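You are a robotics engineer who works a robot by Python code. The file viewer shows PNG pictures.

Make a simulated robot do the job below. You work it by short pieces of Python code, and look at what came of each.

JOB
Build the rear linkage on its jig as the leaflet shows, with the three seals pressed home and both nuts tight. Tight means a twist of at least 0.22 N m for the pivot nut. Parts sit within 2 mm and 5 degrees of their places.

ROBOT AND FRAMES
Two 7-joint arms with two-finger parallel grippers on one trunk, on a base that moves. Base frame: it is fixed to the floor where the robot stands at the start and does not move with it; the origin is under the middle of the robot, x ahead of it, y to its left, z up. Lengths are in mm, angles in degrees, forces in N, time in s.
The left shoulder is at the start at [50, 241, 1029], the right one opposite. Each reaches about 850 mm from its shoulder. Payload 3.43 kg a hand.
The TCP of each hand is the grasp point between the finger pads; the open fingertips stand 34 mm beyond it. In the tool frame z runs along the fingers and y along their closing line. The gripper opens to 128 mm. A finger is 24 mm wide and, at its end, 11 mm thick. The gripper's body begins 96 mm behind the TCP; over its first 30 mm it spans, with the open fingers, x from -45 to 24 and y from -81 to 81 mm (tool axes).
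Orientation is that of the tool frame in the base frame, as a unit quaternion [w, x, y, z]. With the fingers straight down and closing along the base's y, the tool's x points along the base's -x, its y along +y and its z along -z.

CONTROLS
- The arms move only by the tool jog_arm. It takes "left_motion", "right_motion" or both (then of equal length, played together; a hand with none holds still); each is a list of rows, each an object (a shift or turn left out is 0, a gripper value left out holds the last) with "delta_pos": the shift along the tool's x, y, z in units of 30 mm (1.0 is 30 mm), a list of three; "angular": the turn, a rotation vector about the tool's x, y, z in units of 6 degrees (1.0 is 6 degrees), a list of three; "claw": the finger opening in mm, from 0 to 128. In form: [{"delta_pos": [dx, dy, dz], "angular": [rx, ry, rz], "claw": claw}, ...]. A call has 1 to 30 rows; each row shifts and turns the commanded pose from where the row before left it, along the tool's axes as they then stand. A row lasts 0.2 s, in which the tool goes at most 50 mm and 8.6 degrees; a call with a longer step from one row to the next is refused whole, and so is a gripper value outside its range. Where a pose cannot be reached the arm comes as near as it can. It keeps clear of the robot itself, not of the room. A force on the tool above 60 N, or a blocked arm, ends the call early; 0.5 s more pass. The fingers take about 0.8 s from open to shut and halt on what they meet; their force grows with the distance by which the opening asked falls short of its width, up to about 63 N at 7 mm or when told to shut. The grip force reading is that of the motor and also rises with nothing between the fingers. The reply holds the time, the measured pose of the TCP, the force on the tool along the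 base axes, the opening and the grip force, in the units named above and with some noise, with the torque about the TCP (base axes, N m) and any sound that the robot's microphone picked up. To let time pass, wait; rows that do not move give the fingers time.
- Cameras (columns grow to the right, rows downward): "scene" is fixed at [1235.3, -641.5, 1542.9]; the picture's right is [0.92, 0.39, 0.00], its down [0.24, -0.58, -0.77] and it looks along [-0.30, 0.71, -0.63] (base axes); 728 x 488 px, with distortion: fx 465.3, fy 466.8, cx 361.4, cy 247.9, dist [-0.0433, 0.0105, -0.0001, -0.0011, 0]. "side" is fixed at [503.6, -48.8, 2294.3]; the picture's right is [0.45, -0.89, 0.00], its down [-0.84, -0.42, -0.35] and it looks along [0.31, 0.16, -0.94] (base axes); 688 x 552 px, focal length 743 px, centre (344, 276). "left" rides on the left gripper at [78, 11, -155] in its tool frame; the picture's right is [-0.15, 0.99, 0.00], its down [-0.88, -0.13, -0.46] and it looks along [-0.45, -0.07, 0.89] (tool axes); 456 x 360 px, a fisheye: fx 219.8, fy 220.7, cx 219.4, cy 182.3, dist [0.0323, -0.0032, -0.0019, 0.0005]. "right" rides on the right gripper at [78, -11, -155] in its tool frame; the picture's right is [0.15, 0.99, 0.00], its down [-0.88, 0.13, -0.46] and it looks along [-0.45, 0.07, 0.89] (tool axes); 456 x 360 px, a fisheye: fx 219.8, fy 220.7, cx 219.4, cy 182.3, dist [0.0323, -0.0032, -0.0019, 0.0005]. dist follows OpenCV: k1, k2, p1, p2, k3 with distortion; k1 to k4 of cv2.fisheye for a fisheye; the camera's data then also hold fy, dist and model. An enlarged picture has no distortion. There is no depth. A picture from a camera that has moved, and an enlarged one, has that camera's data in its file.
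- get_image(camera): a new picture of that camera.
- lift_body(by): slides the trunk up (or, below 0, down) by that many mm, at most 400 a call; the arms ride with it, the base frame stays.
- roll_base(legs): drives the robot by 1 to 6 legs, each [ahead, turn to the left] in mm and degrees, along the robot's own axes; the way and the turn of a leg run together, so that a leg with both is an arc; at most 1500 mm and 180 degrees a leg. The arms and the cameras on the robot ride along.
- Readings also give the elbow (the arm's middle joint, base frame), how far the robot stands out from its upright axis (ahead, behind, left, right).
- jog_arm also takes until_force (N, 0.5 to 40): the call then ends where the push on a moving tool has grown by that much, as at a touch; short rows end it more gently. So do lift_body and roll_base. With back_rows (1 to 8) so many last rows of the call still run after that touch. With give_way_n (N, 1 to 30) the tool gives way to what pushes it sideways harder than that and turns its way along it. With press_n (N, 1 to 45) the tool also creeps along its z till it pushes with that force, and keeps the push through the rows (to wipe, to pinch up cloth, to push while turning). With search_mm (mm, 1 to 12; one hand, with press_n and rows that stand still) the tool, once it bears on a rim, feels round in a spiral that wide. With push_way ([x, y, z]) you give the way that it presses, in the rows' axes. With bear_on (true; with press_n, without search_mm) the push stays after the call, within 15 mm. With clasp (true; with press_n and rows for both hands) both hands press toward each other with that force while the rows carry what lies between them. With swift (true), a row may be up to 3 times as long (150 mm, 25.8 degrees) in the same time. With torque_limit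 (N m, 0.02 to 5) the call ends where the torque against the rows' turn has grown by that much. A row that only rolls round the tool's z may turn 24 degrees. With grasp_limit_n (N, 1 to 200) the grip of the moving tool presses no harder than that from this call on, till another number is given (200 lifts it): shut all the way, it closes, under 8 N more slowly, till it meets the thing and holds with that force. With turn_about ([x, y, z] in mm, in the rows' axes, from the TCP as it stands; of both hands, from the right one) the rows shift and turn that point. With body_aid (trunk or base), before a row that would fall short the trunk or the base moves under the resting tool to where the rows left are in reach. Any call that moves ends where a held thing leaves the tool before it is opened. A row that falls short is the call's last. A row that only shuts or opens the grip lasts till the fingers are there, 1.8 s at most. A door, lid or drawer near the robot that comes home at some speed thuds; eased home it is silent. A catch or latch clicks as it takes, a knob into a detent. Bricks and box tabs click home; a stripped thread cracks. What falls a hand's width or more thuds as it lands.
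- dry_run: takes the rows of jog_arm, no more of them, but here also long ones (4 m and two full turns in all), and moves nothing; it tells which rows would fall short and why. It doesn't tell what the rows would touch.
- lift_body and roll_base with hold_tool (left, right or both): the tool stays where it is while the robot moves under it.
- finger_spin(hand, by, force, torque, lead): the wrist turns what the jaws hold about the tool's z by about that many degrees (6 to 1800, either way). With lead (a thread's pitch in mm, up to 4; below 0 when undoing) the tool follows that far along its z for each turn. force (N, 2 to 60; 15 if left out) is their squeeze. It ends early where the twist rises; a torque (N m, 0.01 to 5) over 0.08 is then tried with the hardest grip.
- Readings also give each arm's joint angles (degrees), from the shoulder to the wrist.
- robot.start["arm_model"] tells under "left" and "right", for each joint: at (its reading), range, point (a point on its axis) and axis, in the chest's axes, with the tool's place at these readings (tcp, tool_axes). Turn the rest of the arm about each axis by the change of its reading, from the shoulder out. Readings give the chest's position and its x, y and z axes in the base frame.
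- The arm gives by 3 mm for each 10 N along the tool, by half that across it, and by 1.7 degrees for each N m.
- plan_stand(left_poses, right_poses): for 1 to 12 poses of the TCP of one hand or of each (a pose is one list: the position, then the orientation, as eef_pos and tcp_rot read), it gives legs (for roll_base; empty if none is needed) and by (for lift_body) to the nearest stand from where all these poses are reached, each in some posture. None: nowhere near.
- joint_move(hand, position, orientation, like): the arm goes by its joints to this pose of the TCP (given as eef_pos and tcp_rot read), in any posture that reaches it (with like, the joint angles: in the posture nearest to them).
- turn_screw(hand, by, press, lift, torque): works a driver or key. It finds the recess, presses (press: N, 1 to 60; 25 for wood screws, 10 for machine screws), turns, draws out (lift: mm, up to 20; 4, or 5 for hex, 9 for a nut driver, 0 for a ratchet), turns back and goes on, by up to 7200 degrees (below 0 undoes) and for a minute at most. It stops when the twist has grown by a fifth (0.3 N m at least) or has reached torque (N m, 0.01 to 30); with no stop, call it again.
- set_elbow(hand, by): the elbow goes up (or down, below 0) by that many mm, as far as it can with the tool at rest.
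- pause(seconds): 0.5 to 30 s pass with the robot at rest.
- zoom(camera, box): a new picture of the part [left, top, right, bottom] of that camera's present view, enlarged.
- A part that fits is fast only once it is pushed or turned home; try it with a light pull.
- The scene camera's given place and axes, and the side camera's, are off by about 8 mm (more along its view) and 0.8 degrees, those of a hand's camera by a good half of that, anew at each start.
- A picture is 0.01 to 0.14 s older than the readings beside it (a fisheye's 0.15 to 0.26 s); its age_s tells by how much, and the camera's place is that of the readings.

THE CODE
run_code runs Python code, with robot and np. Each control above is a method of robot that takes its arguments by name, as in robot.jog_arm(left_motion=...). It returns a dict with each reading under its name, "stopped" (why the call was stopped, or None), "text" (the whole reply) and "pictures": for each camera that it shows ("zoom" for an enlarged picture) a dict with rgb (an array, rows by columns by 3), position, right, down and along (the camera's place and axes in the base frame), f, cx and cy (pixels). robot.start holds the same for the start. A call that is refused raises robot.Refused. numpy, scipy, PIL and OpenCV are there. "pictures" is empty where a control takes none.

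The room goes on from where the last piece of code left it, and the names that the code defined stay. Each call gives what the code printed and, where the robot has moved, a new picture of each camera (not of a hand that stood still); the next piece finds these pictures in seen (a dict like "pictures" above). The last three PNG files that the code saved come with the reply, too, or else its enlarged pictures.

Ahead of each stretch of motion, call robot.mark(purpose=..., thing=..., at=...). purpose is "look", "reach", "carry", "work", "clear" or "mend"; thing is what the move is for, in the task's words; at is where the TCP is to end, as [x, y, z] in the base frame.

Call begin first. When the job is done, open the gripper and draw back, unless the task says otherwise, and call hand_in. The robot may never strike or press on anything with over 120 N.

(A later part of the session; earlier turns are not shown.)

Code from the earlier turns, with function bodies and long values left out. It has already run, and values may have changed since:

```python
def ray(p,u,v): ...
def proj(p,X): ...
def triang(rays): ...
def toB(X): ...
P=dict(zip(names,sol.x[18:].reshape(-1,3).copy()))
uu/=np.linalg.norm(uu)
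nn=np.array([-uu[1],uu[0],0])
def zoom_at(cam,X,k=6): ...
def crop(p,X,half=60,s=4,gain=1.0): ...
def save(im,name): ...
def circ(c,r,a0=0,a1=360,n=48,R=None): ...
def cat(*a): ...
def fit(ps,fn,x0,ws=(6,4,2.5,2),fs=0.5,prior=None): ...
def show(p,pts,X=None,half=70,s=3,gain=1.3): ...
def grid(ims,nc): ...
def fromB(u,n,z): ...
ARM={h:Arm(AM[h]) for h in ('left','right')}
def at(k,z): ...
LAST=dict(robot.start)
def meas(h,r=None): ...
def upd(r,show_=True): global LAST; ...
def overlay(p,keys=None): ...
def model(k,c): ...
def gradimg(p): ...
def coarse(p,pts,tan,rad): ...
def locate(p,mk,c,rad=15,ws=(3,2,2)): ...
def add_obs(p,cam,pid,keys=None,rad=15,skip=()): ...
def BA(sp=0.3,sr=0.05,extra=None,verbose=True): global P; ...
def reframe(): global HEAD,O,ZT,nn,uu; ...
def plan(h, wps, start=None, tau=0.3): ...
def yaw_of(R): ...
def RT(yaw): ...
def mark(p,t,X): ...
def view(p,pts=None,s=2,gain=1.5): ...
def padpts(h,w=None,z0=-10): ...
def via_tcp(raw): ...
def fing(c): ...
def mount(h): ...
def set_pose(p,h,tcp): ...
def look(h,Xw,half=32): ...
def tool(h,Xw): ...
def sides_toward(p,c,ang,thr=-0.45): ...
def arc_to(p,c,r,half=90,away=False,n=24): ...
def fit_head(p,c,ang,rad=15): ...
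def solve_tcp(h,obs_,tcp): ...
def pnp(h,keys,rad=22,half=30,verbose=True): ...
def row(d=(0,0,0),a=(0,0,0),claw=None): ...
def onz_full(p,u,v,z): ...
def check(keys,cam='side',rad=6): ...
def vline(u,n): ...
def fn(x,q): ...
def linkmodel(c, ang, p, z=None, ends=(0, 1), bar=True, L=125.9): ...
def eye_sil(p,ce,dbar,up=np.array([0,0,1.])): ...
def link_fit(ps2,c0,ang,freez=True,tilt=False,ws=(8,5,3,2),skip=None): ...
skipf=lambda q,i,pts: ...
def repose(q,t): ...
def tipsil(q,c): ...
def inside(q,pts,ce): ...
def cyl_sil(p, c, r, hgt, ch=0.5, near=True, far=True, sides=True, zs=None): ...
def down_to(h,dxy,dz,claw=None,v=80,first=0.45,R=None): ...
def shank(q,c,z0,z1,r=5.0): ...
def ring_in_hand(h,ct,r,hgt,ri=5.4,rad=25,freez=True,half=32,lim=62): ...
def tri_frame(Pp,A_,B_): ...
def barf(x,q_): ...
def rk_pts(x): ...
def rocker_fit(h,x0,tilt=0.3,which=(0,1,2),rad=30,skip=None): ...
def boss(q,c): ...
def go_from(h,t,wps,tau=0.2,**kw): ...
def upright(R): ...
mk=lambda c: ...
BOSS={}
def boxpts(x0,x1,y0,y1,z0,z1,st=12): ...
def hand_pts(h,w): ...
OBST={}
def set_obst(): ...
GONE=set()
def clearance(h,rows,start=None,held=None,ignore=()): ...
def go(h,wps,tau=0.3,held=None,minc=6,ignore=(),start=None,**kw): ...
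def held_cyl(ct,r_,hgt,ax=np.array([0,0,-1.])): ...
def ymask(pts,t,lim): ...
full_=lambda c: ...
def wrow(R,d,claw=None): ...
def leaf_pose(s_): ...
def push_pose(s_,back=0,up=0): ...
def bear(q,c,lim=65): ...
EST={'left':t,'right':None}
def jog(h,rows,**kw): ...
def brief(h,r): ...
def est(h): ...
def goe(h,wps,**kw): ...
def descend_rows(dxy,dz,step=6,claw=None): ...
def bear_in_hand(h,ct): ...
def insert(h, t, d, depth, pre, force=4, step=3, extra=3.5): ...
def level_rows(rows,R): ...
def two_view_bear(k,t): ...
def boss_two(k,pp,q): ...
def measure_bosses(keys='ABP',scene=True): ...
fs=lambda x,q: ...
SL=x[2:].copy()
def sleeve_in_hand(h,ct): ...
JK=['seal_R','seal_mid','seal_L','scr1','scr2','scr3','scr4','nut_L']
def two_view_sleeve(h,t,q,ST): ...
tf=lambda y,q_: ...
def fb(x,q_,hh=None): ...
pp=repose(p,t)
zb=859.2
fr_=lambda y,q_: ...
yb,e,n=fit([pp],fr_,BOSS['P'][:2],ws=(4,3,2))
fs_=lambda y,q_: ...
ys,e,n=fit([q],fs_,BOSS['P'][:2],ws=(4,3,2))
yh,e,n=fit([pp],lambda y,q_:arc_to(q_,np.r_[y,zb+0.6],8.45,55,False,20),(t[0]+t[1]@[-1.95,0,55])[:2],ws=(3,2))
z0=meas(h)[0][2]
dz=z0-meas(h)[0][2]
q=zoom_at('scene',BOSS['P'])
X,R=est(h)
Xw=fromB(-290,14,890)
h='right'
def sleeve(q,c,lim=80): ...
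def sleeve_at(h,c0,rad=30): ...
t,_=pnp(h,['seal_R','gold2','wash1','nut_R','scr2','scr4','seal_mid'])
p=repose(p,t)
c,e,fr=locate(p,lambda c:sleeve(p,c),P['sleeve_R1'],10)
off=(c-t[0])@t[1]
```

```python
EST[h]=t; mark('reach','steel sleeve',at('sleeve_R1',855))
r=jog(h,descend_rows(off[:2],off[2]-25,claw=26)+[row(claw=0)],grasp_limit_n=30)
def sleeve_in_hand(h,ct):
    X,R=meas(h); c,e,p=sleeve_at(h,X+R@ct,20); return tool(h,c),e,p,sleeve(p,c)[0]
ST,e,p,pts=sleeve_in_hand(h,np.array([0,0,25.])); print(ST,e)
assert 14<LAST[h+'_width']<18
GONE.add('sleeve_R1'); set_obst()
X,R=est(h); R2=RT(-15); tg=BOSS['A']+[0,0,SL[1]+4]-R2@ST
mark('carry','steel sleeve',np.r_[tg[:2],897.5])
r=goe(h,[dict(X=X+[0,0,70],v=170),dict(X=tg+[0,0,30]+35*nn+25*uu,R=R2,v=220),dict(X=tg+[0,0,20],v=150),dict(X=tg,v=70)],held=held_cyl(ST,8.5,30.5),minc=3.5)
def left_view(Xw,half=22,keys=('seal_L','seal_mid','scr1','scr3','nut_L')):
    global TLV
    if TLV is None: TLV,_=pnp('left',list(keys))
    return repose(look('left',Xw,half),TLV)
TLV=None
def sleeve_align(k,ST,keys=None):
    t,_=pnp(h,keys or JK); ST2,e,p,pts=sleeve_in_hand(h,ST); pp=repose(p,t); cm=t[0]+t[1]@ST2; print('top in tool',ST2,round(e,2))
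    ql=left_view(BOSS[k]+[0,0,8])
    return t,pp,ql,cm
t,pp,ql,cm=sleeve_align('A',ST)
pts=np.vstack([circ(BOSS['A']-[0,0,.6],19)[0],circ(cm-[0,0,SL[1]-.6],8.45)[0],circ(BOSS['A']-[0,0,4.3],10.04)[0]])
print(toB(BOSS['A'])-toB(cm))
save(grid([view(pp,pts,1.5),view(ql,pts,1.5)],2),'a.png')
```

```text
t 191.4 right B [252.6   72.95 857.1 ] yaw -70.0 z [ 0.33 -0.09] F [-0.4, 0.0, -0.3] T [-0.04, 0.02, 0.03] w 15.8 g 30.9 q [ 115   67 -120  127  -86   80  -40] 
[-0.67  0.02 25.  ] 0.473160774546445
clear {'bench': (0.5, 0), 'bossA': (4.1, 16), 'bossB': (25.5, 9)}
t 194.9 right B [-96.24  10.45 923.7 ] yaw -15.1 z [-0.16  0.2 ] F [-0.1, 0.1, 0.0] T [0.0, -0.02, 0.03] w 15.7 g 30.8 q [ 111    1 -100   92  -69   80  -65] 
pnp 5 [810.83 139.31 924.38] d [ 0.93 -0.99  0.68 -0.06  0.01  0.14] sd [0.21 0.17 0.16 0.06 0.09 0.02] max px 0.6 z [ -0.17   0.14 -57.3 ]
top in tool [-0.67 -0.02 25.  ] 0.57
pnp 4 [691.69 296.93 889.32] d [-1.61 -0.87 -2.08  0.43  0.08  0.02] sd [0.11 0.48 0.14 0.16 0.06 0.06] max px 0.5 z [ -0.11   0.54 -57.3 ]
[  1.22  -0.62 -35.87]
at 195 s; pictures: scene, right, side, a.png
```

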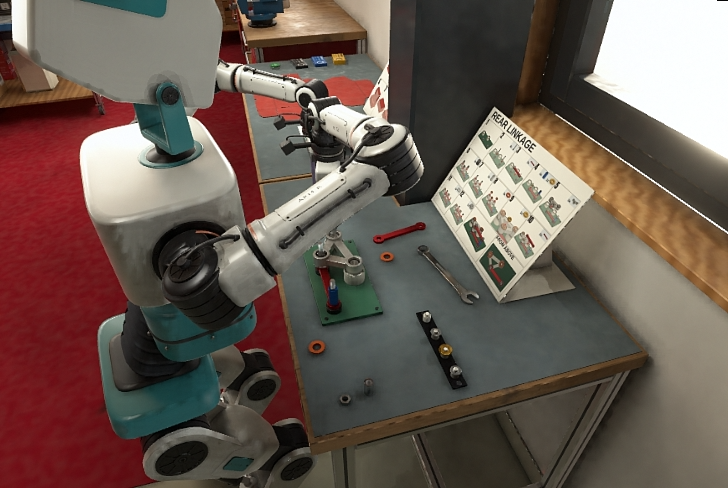

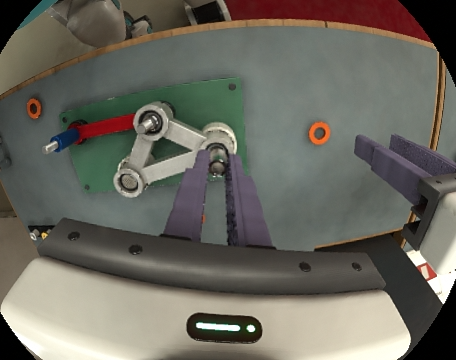

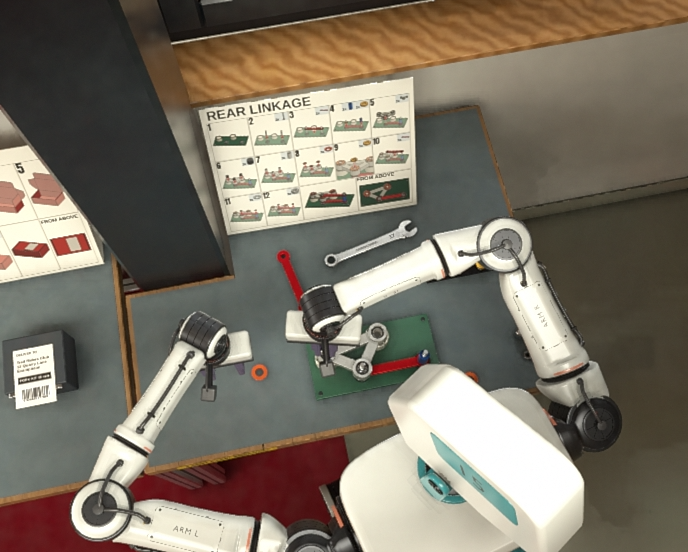

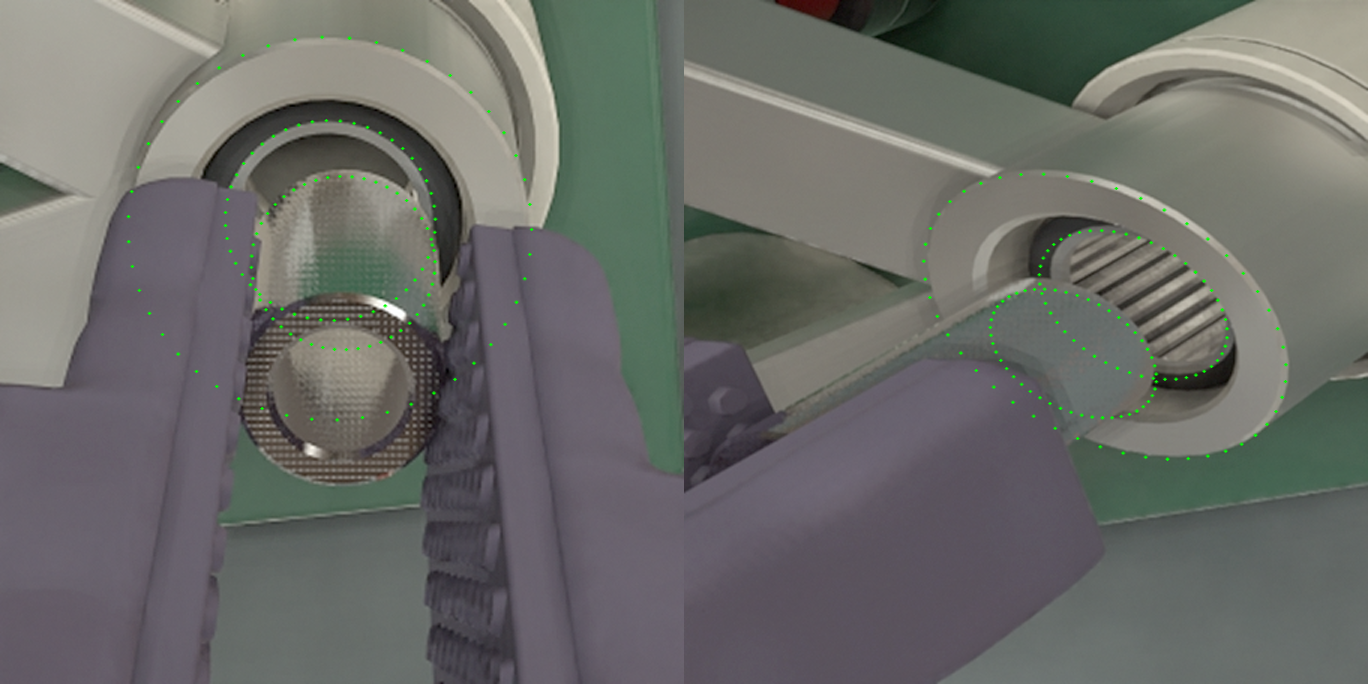

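```python
def fine_sleeve(k,pp,ql,cm):
    b0=cm-[0,0,SL[1]-0.6]
    fb=lambda x,q_:arc_to(q_,x,8.45,60,False,24) if q_ is pp else cat(arc_to(q_,x,8.45,85,False,24),cyl_sil(q_,x+[0,0,10],8.45,10,near=False,far=False,zs=(1,10)))
    c1,e,fr=locate(pp,lambda c:fb(c,pp),b0,8); c2,e,fr=locate(ql,lambda c:fb(c,ql),b0,6)
    c3,er=triang([ray(pp,*proj(pp,c1)),ray(ql,*proj(ql,c2))])
    x,e,n=fit([pp,ql],fb,c3,ws=(3,2,2)); print('sleeve bottom',toB(x),'by pose',toB(b0),round(e,2),np.round(er,2))
    fr_=lambda y,q_:cat(arc_to(q_,y,10.04,60,False,20),arc_to(q_,y,8.9,60,False,20)) if q_ is pp else cat(arc_to(q_,y+[0,0,3.7],19,80,False,20),arc_to(q_,y+[0,0,3.4],13.2,70,False,20))
    y,e,n=fit([pp,ql],fr_,BOSS[k]-[0,0,4.3],ws=(4,3,2)); print('bearing',toB(y),toB(BOSS[k]),round(e,2),'offset',toB(y)-toB(x))
    save(grid([show(q_,np.vstack([fb(x,q_)[0],fr_(y,q_)[0]]),y+[0,0,5],140,2,1.5) for q_ in (pp,ql)],2),'a.png')
    return x,y
x,y=fine_sleeve('A',pp,ql,cm)
```

```text
sleeve bottom [-94.51  10.25 868.64] by pose [-94.79  11.19 869.38] 0.4 [0.3 0.3]
bearing [-93.34  10.83 858.56] [-93.57  10.56 863.51] 0.24 offset [  1.17   0.58 -10.08]
at 195 s; pictures: a.png
```

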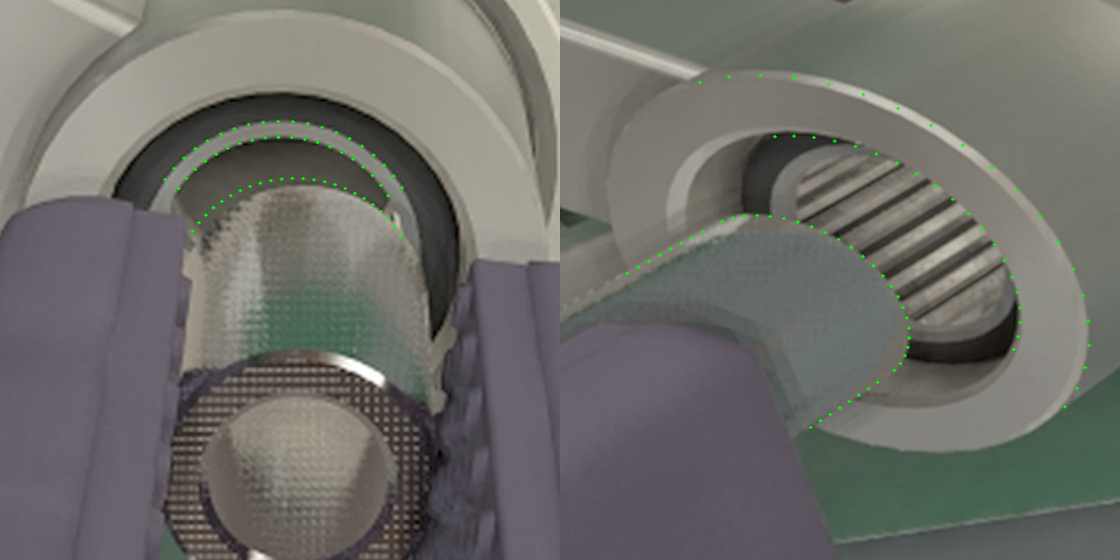

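```python
dz,r=insert(h,t,1.25*uu+0.4*nn,t[0][2]-897.4,5,force=6,step=2.5)
if dz>22:
    X,R=est(h); mark('clear','steel sleeve',X+[0,0,45])
    jog(h,[row(claw=28)])
X,R=meas(h); p=look(h,BOSS['A'],32); ql=left_view(BOSS['A']+[0,0,5])
save(grid([view(p,None,1),view(ql,None,1)],2),'a.png')
```

```text
t 197.9 right B [-92.93  10.76 896.4 ] yaw -14.8 z [-0.02  0.11] F [-0.5, -0.1, -0.1] T [-0.04, -0.02, -0.01] w 15.7 g 31.0 q [ 108    1 -103   93  -72   77  -64] STOP
  > stopped in row 11 
went down 27.3 of 27.0
t 198.6 right B [-92.87  10.84 896.4 ] yaw -14.8 z [-0.02  0.11] F [-0.5, 0.4, -0.3] T [0.01, 0.02, -0.01] w 27.8 g 0.0 q [ 108    1 -103   93  -72   77  -64]
at 199 s; pictures: scene, right, side, a.png
```

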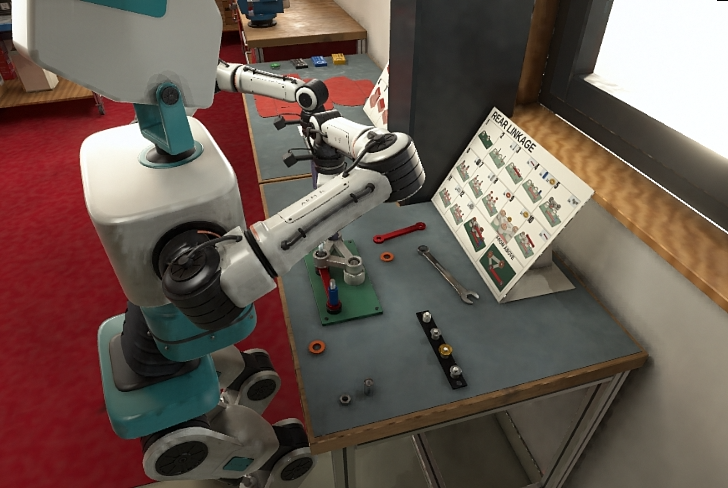

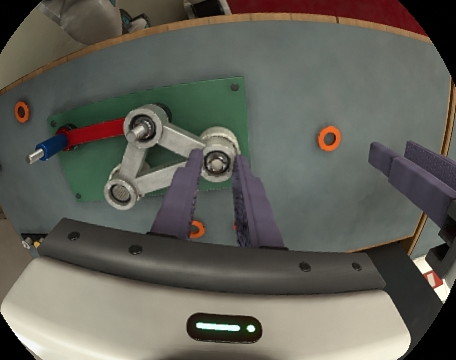

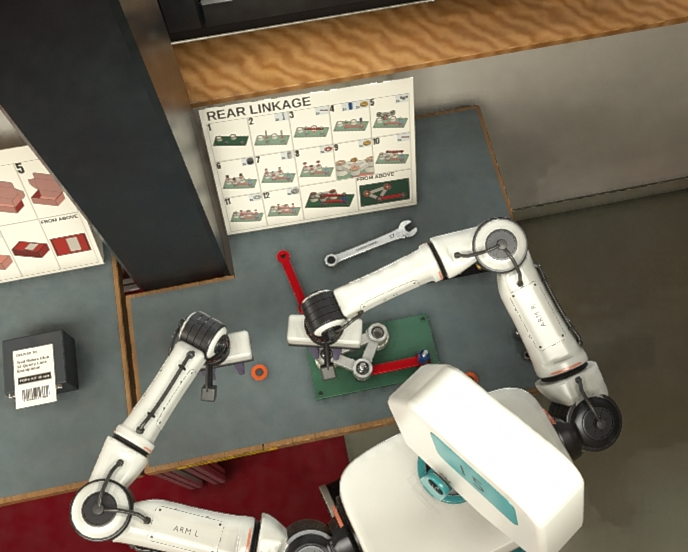

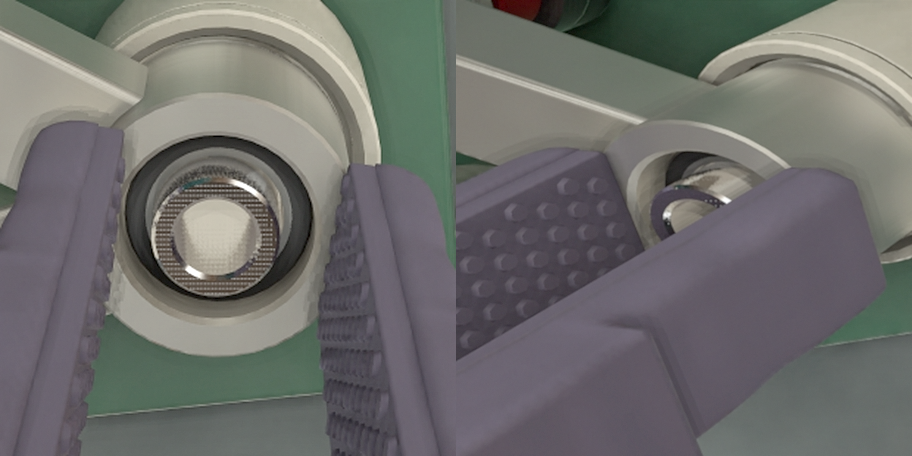

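```python
for k in 'AP': OBST['sl'+k]=(*toB(BOSS[k])[:2],8.5,866)
X,R=est(h); mark('reach','steel sleeve',at('sleeve_R2',855))
r=goe(h,[dict(X=X+[0,0,50],v=150),dict(X=fromB(100,45,950),R=RT(-35),v=220,claw=32),dict(X=at('sleeve_R2',915),R=RT(-60),v=220),dict(X=at('sleeve_R2',876),v=110)],ignore=('bossA','slA'))
t,_=pnp(h,['seal_R','gold2','wash1','wash2','nut_R','scr2','scr4'])
c,e,p=sleeve_at(h,P['sleeve_R2']); off=tool(h,c); off2=(P['sleeve_R2']-t[0])@t[1]; print(e,off,off2)
save(view(p,sleeve(p,c)[0],1),'a.png')
```

```text
clear {'sleeve_R2': (14.5, 16), 'boltP': (32.1, 4), 'bossP': (29.2, 1)}
Traceback (most recent call last):
  File "code102", line 3, in <module>
    r=goe(h,[dict(X=X+[0,0,50],v=150),dict(X=fromB(100,45,950),R=RT(-35),v=220,claw=32),dict(X=at('sleeve_R2',915),R=RT(-60),v=220),dict(X=at('sleeve_R2',876),v=110)],ignore=('bossA','slA'))
  File "code84", line 23, in goe
    EST[h]=est(h); return go(h,wps,start=EST[h],**kw)
                          ~~^^^^^^^^^^^^^^^^^^^^^^^^^
  File "code76", line 51, in go
    if 'every row is in reach' not in t: raise RuntimeError(t)
                                         ^^^^^^^^^^^^^^^^^^^^^
RuntimeError: right hand would fall short: row 14 (row 14: joint 4 at its end (1 is at the shoulder); short by 10.0 mm and 0.0 degrees; the last pose is in reach with the trunk moved by -50.0 mm; with body_aid the robot looks for a place from which the rows are in reach)
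at 199 s; pictures: scene, side
```

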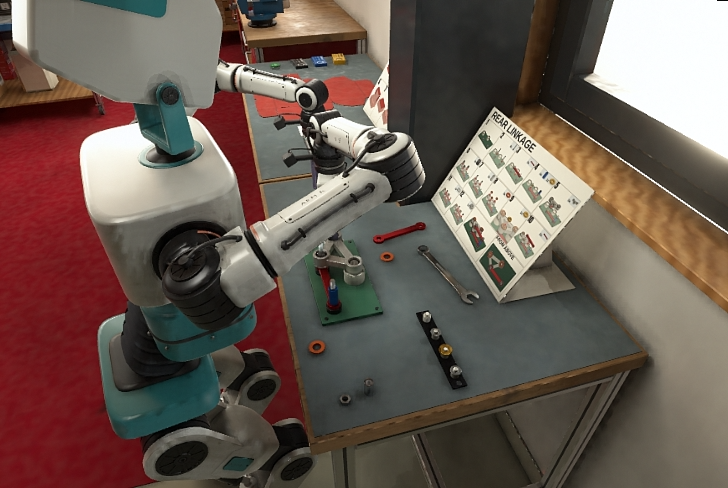

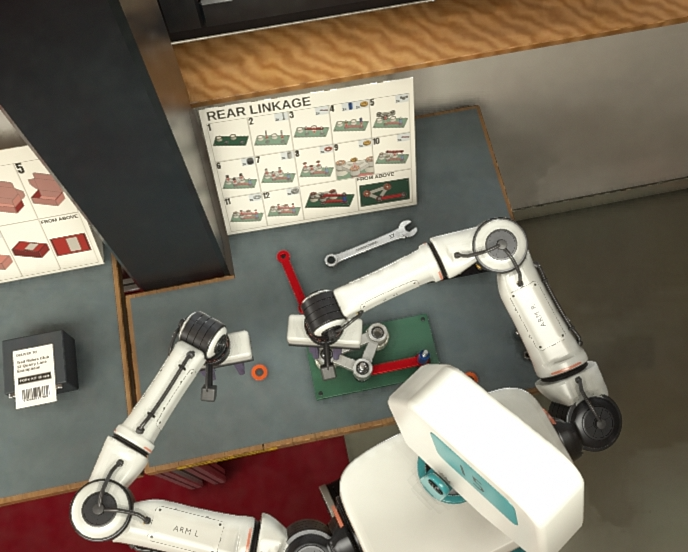

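```python
q=zoom_at('side',fromB(-130,193,807)); 
for k,uv in [('linkR_n',(-117.75,132.75)),('linkR_f',(-141.9,254.0))]:
    c0=fromB(*uv,P[k][2]); q=zoom_at('scene',c0); c,e,fr=locate(q,lambda c:model(k,c),c0,10); P[k]=c; print(k,toB(c),e,fr)
ch=np.array(LAST['chest position']); Rc=np.array(LAST['chest axes']).T; print(toB(ch))
lk=lambda s_,z:np.r_[(P['linkR_n']+(P['linkR_f']-P['linkR_n'])*s_/125.85)[:2],z]
for d in (60,75,90):
    c_=ch-Rc[:,0]*d; out=[]
    for hh,nm,X_,yw in [('right','R2',at('sleeve_R2',880),-60),('right','sealR',at('seal_R',860),-60),('right','nutR',at('nut_R',860),-60),('right','wash2',at('wash2',855),-30),('left','link45',lk(45,835),11),('left','link63',lk(63,835),11),('left','link63up',lk(63,880),11),('left','nutL',at('nut_L',835),0),('left','sealmid',at('seal_mid',835),0),('left','Q',at('sockQ',920),-90)]:
        q0=np.array(LAST[hh+'_joint angles']); qq,e,pts=ARM[hh].ik(Rc.T@(X_-c_),Rc.T@RT(yw),q0,it=70)
        out.append('%s j4=%d e=%.0f'%(nm,qq[3],e))
    print(d,out)
```

```text
linkR_n [-117.65  131.33  806.86] 0.2380967283341191 0.925
linkR_f [-141.95  254.79  806.87] 0.24687251726486695 0.9375
[  58.96 -338.72 1099.7 ]
60 ['R2 j4=133 e=0', 'sealR j4=142 e=0', 'nutR j4=143 e=0', 'wash2 j4=95 e=0', 'link45 j4=42 e=0', 'link63 j4=29 e=0', 'link63up j4=30 e=0', 'nutL j4=68 e=0', 'sealmid j4=58 e=0', 'Q j4=89 e=0']
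75 ['R2 j4=130 e=0', 'sealR j4=139 e=0', 'nutR j4=140 e=0', 'wash2 j4=91 e=0', 'link45 j4=32 e=0', 'link63 j4=6 e=3', 'link63up j4=10 e=3', 'nutL j4=62 e=0', 'sealmid j4=52 e=0', 'Q j4=86 e=0']
90 ['R2 j4=127 e=0', 'sealR j4=136 e=0', 'nutR j4=137 e=0', 'wash2 j4=87 e=0', 'link45 j4=10 e=0', 'link63 j4=5 e=18', 'link63up j4=13 e=17', 'nutL j4=56 e=0', 'sealmid j4=45 e=0', 'Q j4=83 e=0']
at 199 s; pictures: 737_zoom.png, 738_zoom.png, 739_zoom.png
```

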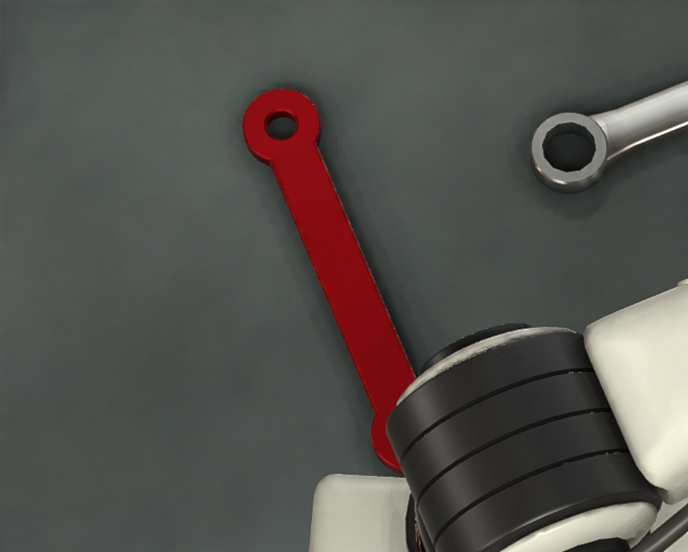

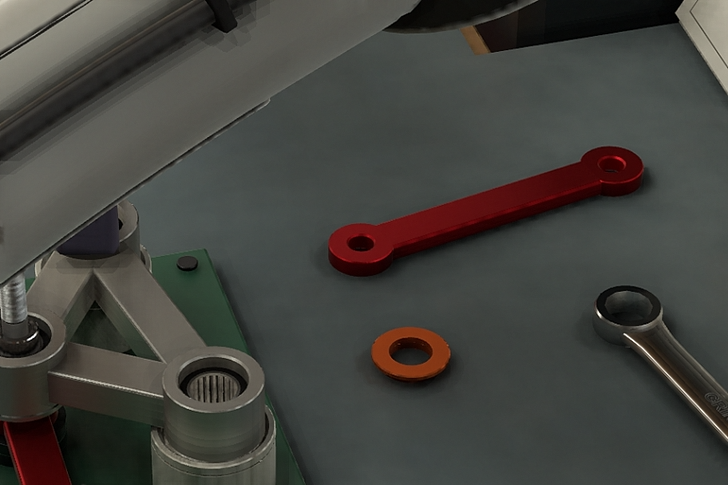

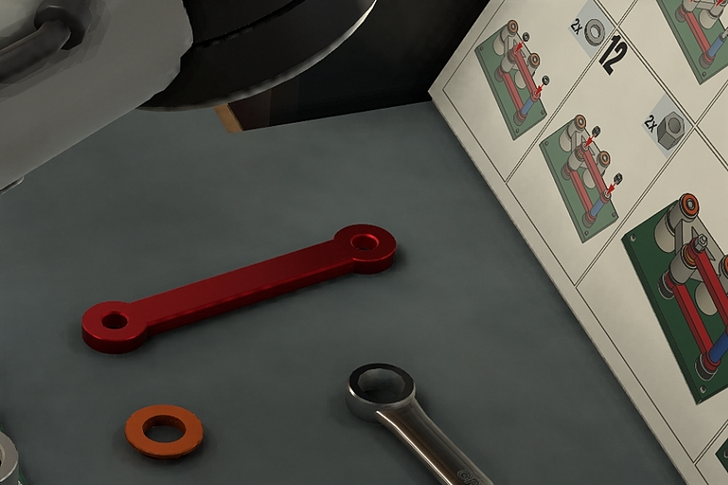

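```python
X,R=est(h); mark('reach','steel sleeve',at('sleeve_R2',855))
r=goe(h,[dict(X=X+[0,0,45],v=150),dict(X=fromB(-30,60,955),R=RT(-25),v=200,claw=32)],ignore=('bossA','slA'))
r=upd(robot.roll_base(legs=[[-55,-9]]),False); print(r['stopped'],toB(np.array(r['chest position'])),r['robot x, y, heading'],toB(meas('left')[0]),toB(meas('right')[0]))
EST={'left':None,'right':None}; TLV=None
r=goe(h,[dict(X=fromB(150,30,945),R=RT(-45),v=220),dict(X=at('sleeve_R2',912),R=RT(-60),v=220),dict(X=at('sleeve_R2',876),v=110)])
t,_=pnp(h,['seal_R','gold2','wash1','wash2','nut_R','scr2','scr4'])
c,e,p=sleeve_at(h,P['sleeve_R2']); off=tool(h,c); off2=(P['sleeve_R2']-t[0])@t[1]; print(e,off,off2)
save(view(p,sleeve(p,c)[0],1),'a.png')
```

```text
clear {'bossP': (29.4, 0)}
t 200.4 right B [-31.15  60.41 955.7 ] yaw -24.9 z [-0.1  -0.13] F [0.1, 0.1, -0.8] T [-0.02, -0.02, 0.02] w 31.8 g 0.0 q [ 113   14 -100   95  -68   84  -63] 
None [  67.23 -394.07 1098.2 ] [596.2, -237.5, 43.0] [-222.33   12.01  891.7 ] [ 41.35  14.06 955.  ]
clear {'sleeve_R2': (14.5, 11), 'boltQ': (32.7, 3)}
t 204.4 right B [306.11 -15.65 876.4 ] yaw -59.9 z [-0.04 -0.23] F [0.4, 0.4, 0.7] T [0.0, -0.05, 0.02] w 31.8 g 0.0 q [ 113   64 -113  126  -83   83  -56] 
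pnp 3 [1040.18 -195.94  873.98] d [ 0.48 -4.94 -2.42  0.42  0.02 -0.14] sd [0.8  0.84 1.37 0.53 0.23 0.21] max px 9.1 z [ -0.07   0.2  -57.3 ]
0.5538833874121731 [ 2.52  3.47 46.5 ] [ 2.52  3.7  44.11]
at 204 s; pictures: scene, right, left, side, a.png
```

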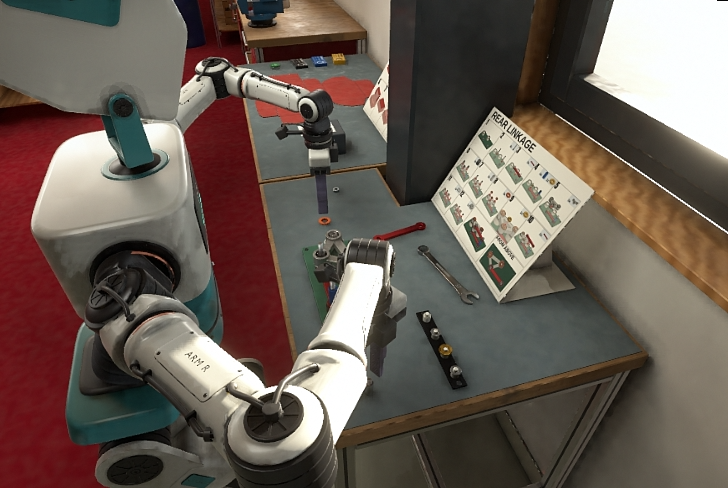

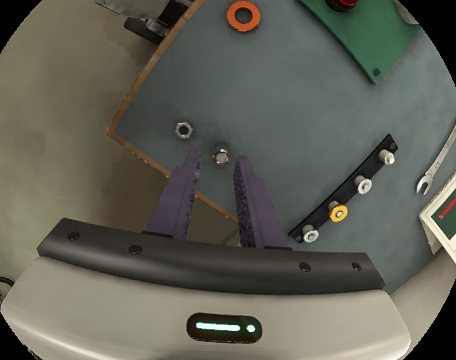

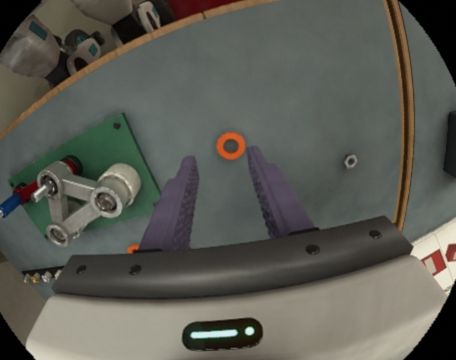

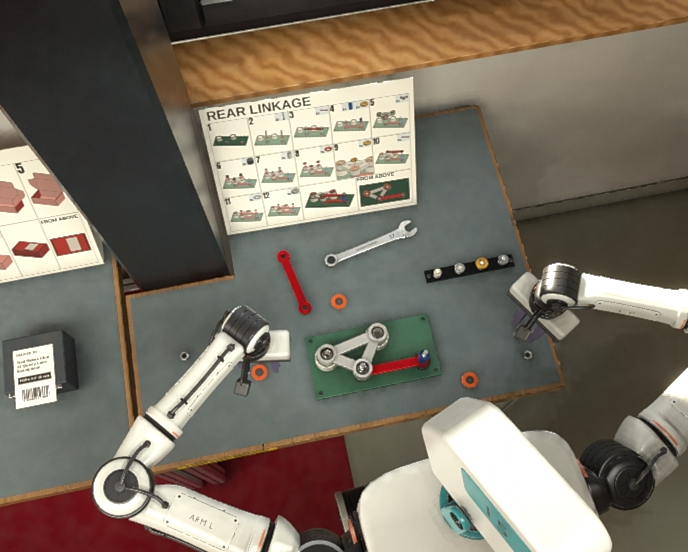

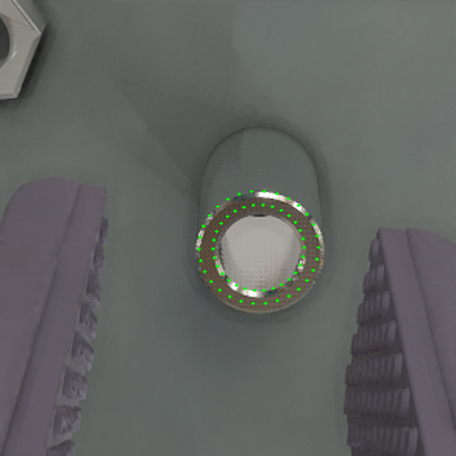

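```python
import inspect
h='right'; EST[h]=None
X,R=meas(h); mark('reach','third steel sleeve',X+R@np.array([2.2,3.5,21]))
r=jog(h,descend_rows((2.4,3.5),21,claw=26)+[row(claw=0)],grasp_limit_n=30)
print(r['text'][:900])
ST2,e,p,pts=sleeve_in_hand(h,ST); print(ST2,e); save(view(p,pts,1),'a.png')
```

```text
t 207.1 right B [304.73 -14.81 855.  ] yaw -59.9 z [-0.16 -0.2 ] F [0.2, -1.2, -0.8] T [-0.02, 0.0, -0.01] w 15.8 g 30.7 q [ 111   63 -116  126  -86   79  -56] 
time: 207.1
left_eef_pos: [732.8, 239.9, 891.5]
left_tcp_rot: [0.001, -0.251, 0.968, 0.001]
left_wrist_force: [-0.9, 0.0, 0.5]
left_torque: [0.03, 0.01, -0.01]
left_width: 45.8
left_grasp_force: 0.1
left_joint angles: [104.6, 56.2, -102.7, 110.8, 97.4, -86.8, 39.7]
left_elbow: [434.5, 276.4, 1142.3]
right_eef_pos: [1039.5, -189.4, 855.0]
right_tcp_rot: [-0.001, 0.186, 0.983, -0.002]
right_wrist_force: [0.2, -1.2, -0.8]
right_torque: [-0.02, 0.0, -0.01]
right_width: 15.8
right_grasp_force: 30.7
right_joint angles: [111.4, 63.1, -115.9, 125.9, -85.9, 79.2, -55.5]
right_elbow: [1087.5, -478.3, 1145.2]
right joints allow a turn about the tool's z of: [220.0, -110.0]
trunk travel left (down, up): [-270.0, 131.0]
robot x, y, heading: [596.0, -237.8, 43.0]
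stands out: [475.0, 280.0, 554.0, 577.0]
chest position: [595.0, -239.5, 1097.9]
chest axes: [[0.7334, 0.6798, 0.0], [-0.6798, 0.7334, 0.0],
[-1.14  0.07 25.  ] 0.45935988927852284
at 207 s; pictures: scene, right, side, a.png
```

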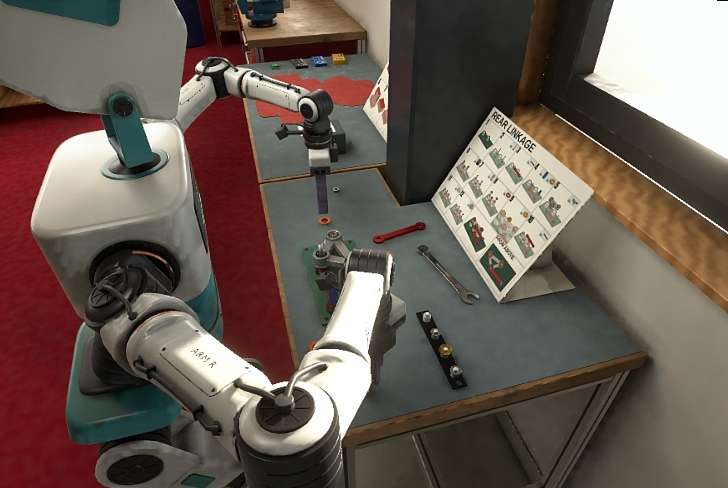

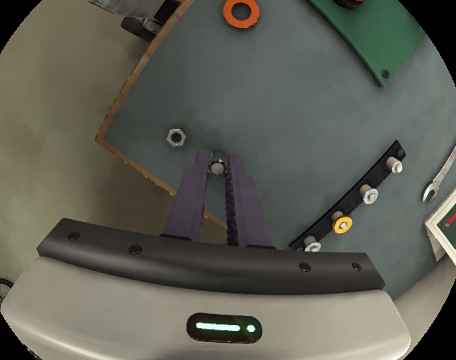

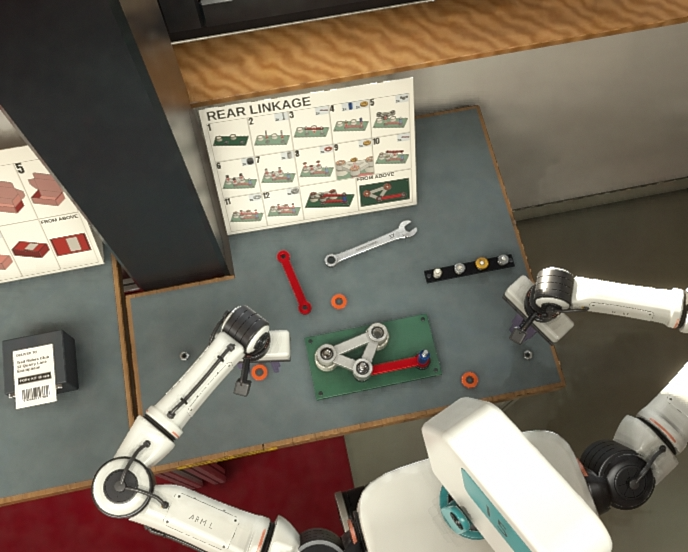

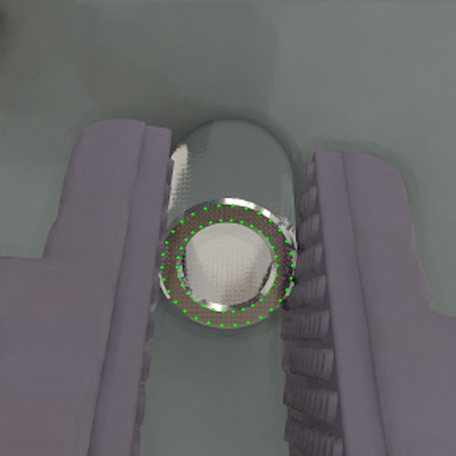

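```python
ST=ST2.copy(); GONE.add('sleeve_R2'); set_obst()
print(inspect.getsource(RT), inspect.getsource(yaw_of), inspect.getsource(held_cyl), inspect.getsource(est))
X,R=est(h); R2=RT(-15); X2=BOSS['B']+[0,0,SL[1]+4]-R2@ST
print(toB(X),toB(X2),yaw_of(R))
mark('carry','third steel sleeve',X2)
up=X+[0,0,40]; mid=fromB(230,10,945); over=X2+[0,0,18]
r=goe(h,[dict(X=up,R=R,v=120),dict(X=mid,R=RT(-45),v=200),dict(X=over+uu*25,R=R2,v=200),dict(X=X2,R=R2,v=70)],held=held_cyl(ST,8.45,30.6),minc=2)
t,pp,ql,cm=sleeve_align('B',ST); x,y=fine_sleeve('B',pp,ql,cm)
```

```text
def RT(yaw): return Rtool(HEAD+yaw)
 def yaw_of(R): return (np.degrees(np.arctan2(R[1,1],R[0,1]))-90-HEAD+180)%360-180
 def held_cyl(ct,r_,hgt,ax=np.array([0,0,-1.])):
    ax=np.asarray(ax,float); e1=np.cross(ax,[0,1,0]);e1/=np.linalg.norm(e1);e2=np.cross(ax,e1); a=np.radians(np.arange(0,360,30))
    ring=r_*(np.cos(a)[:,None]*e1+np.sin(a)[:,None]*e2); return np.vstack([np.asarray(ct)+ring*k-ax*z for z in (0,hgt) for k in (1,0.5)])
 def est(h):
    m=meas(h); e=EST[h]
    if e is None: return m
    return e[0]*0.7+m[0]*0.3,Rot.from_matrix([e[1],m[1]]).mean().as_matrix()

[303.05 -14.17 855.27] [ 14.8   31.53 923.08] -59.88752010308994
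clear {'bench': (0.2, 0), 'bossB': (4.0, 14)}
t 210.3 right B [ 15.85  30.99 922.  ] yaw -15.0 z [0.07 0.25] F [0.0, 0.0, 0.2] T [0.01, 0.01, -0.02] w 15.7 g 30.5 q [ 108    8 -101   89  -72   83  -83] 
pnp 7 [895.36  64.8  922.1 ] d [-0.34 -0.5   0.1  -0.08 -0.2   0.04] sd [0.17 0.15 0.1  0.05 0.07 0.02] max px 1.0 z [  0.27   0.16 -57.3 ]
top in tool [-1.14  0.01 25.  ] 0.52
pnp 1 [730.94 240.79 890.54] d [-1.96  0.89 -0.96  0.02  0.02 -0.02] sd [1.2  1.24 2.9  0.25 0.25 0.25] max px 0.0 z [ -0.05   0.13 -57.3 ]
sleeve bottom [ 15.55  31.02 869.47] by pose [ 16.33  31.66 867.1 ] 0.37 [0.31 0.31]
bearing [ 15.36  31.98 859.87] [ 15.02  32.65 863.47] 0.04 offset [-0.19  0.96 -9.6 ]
at 210 s; pictures: scene, right, side, a.png
```

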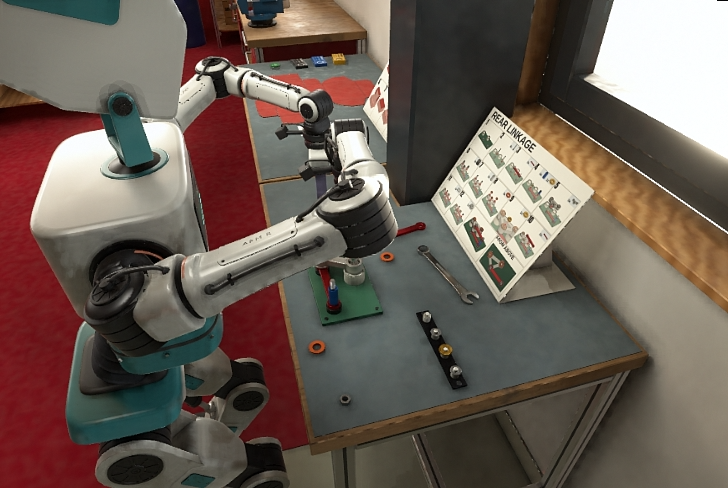

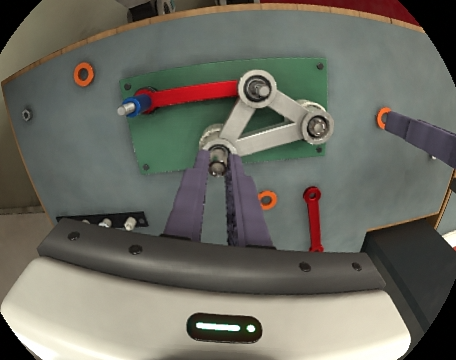

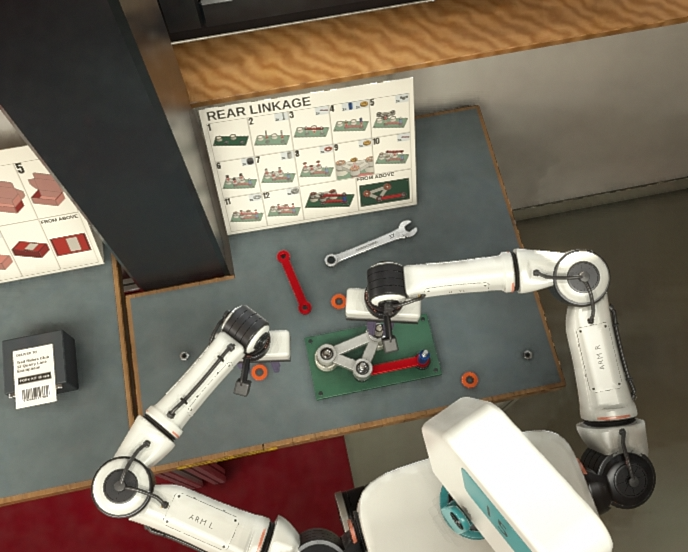

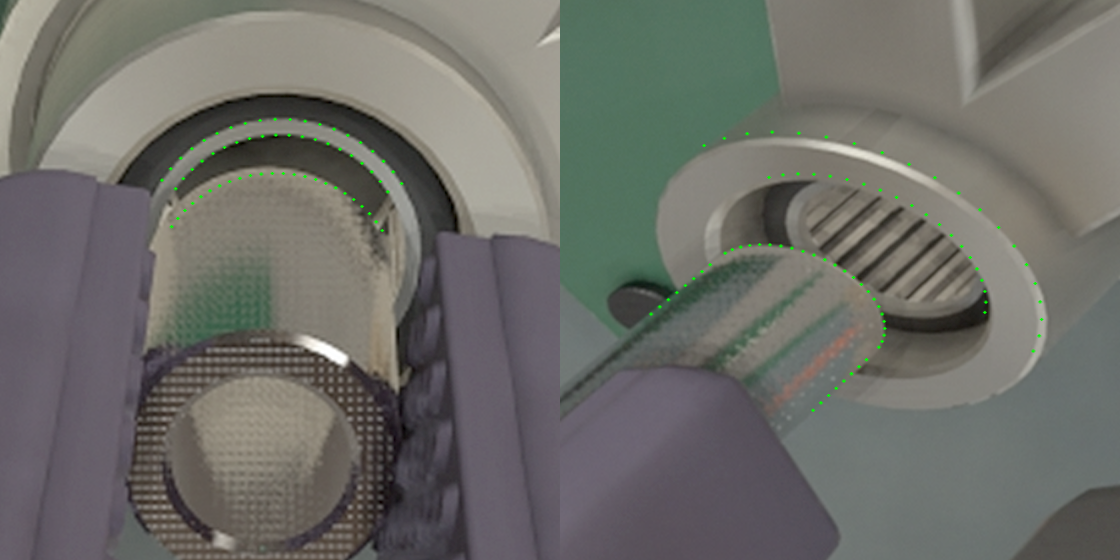

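```python
d=uu*(-0.6)+nn*1.1
mark('carry','third steel sleeve',t[0]+d-[0,0,t[0][2]-897.4])
dz,r=insert(h,t,d,t[0][2]-897.4,5,force=6,step=2.5)
print(r['stopped']); ql=left_view(BOSS['B']+[0,0,4]); p=look(h,BOSS['B'],30)
from PIL import Image
save(grid([ql['rgb'],p['rgb']],2),'a.png')
```

```text
t 212.6 right B [ 13.62  33.02 897.7 ] yaw -15.0 z [0.07 0.25] F [1.3, -0.2, 3.4] T [-0.06, 0.02, 0.0] w 15.7 g 30.4 q [ 105    8 -102   89  -75   80  -82] 
went down 24.3 of 24.7
None
at 213 s; pictures: scene, right, side, a.png
```

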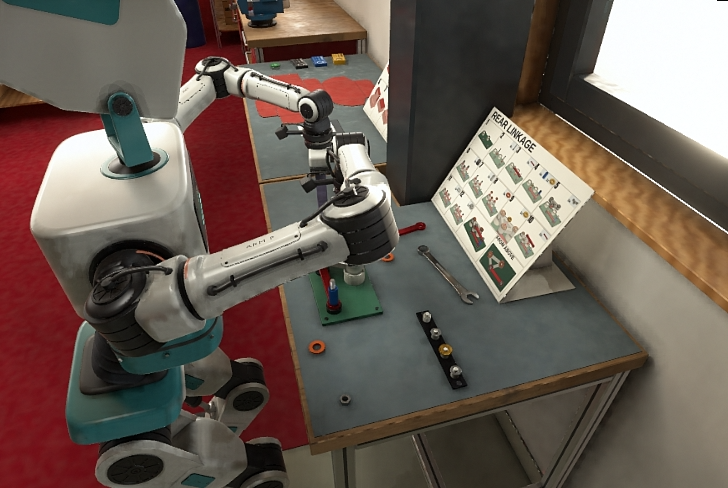

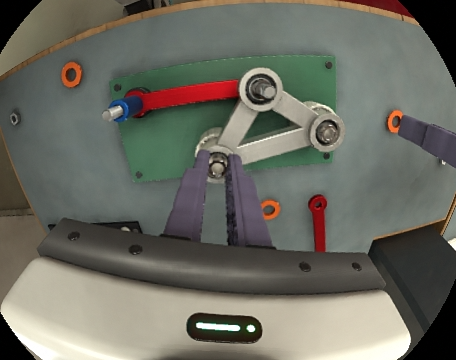

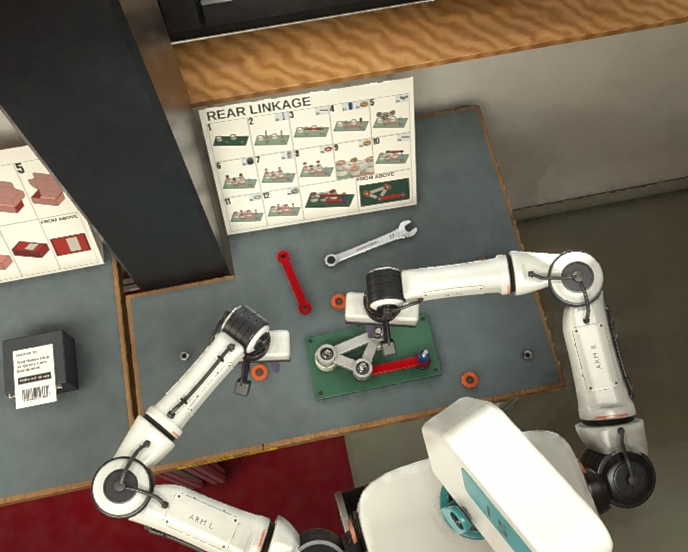

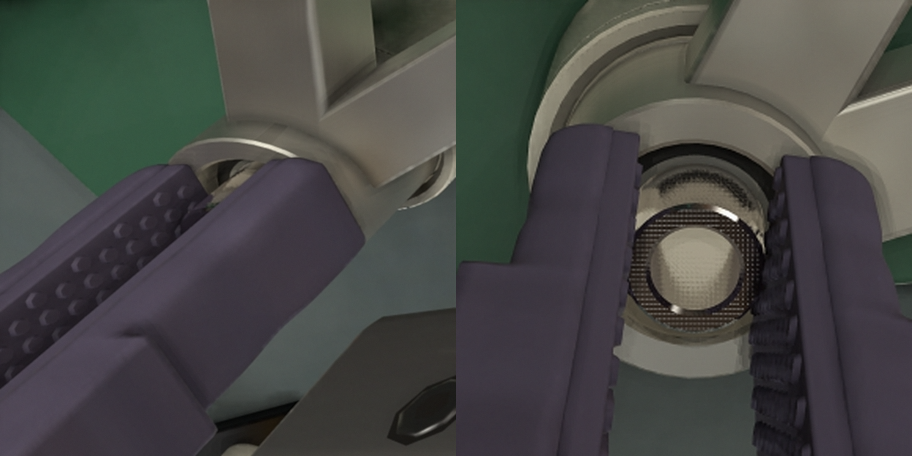

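```python
X,R=est(h)
for yw in (-15,-30,-45,-60):
    X2=at('seal_R',855) if False else np.r_[P['seal_R'][:2],855]
    rows,c=plan(h,[dict(X=X+[0,0,32],R=R,v=120,claw=28),dict(X=fromB(150,-25,935),R=RT((yw-15)/2),v=220,claw=40),dict(X=X2+[0,0,40],R=RT(yw),v=200,claw=46),dict(X=X2,R=RT(yw),v=90)],start=(X,R))
    print(yw,clearance(h,rows,(X,R),None,()),robot.dry_run(right_motion=rows[:30])['text'][:300])
```

```text
-15 {'bench': (21.6, 12), 'boltQ': (6.0, 6), 'spacer': (21.8, 7), 'bossB': (0.0, 0)} every row is in reach
-30 {'bench': (21.6, 12), 'boltQ': (8.3, 6), 'spacer': (21.7, 7), 'bossB': (0.0, 0)} every row is in reach
-45 {'bench': (21.6, 12), 'boltQ': (11.2, 6), 'spacer': (21.9, 7), 'bossB': (0.0, 0)} every row is in reach
-60 {'bench': (21.6, 13), 'boltQ': (11.0, 5), 'spacer': (25.7, 7), 'bossB': (0.0, 0)} every row is in reach
at 213 s; pictures: scene, side
```

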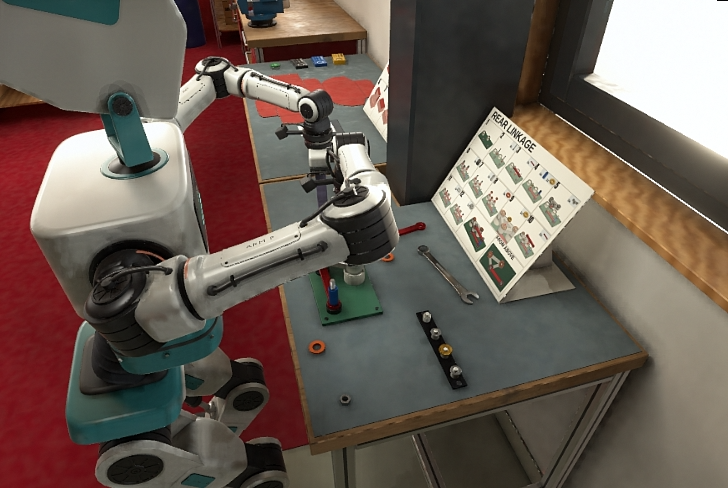

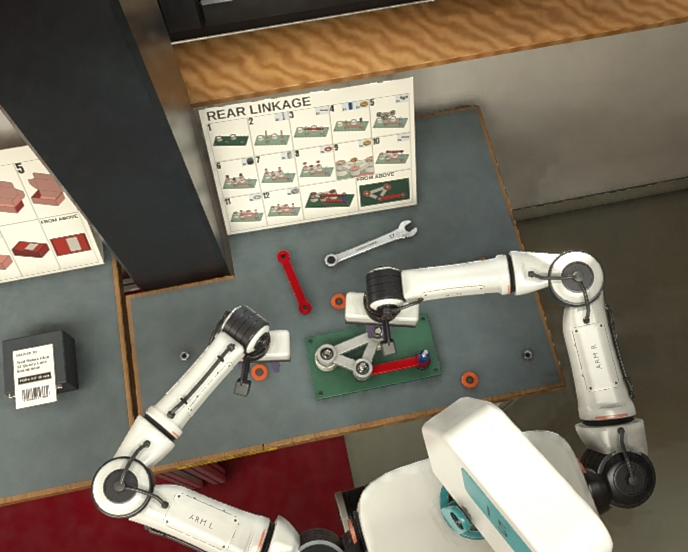

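```python
z1=robot.zoom(camera='side',box=[285,135,375,205])['pictures']['zoom']['rgb']
z2=robot.zoom(camera='side',box=[220,175,310,235])['pictures']['zoom']['rgb']
z3=robot.zoom(camera='side',box=[295,165,415,225])['pictures']['zoom']['rgb']
save(z1,'a.png');save(z2,'b.png');save(z3,'c.png')
```

```text
at 213 s; pictures: a.png, b.png, c.png
```

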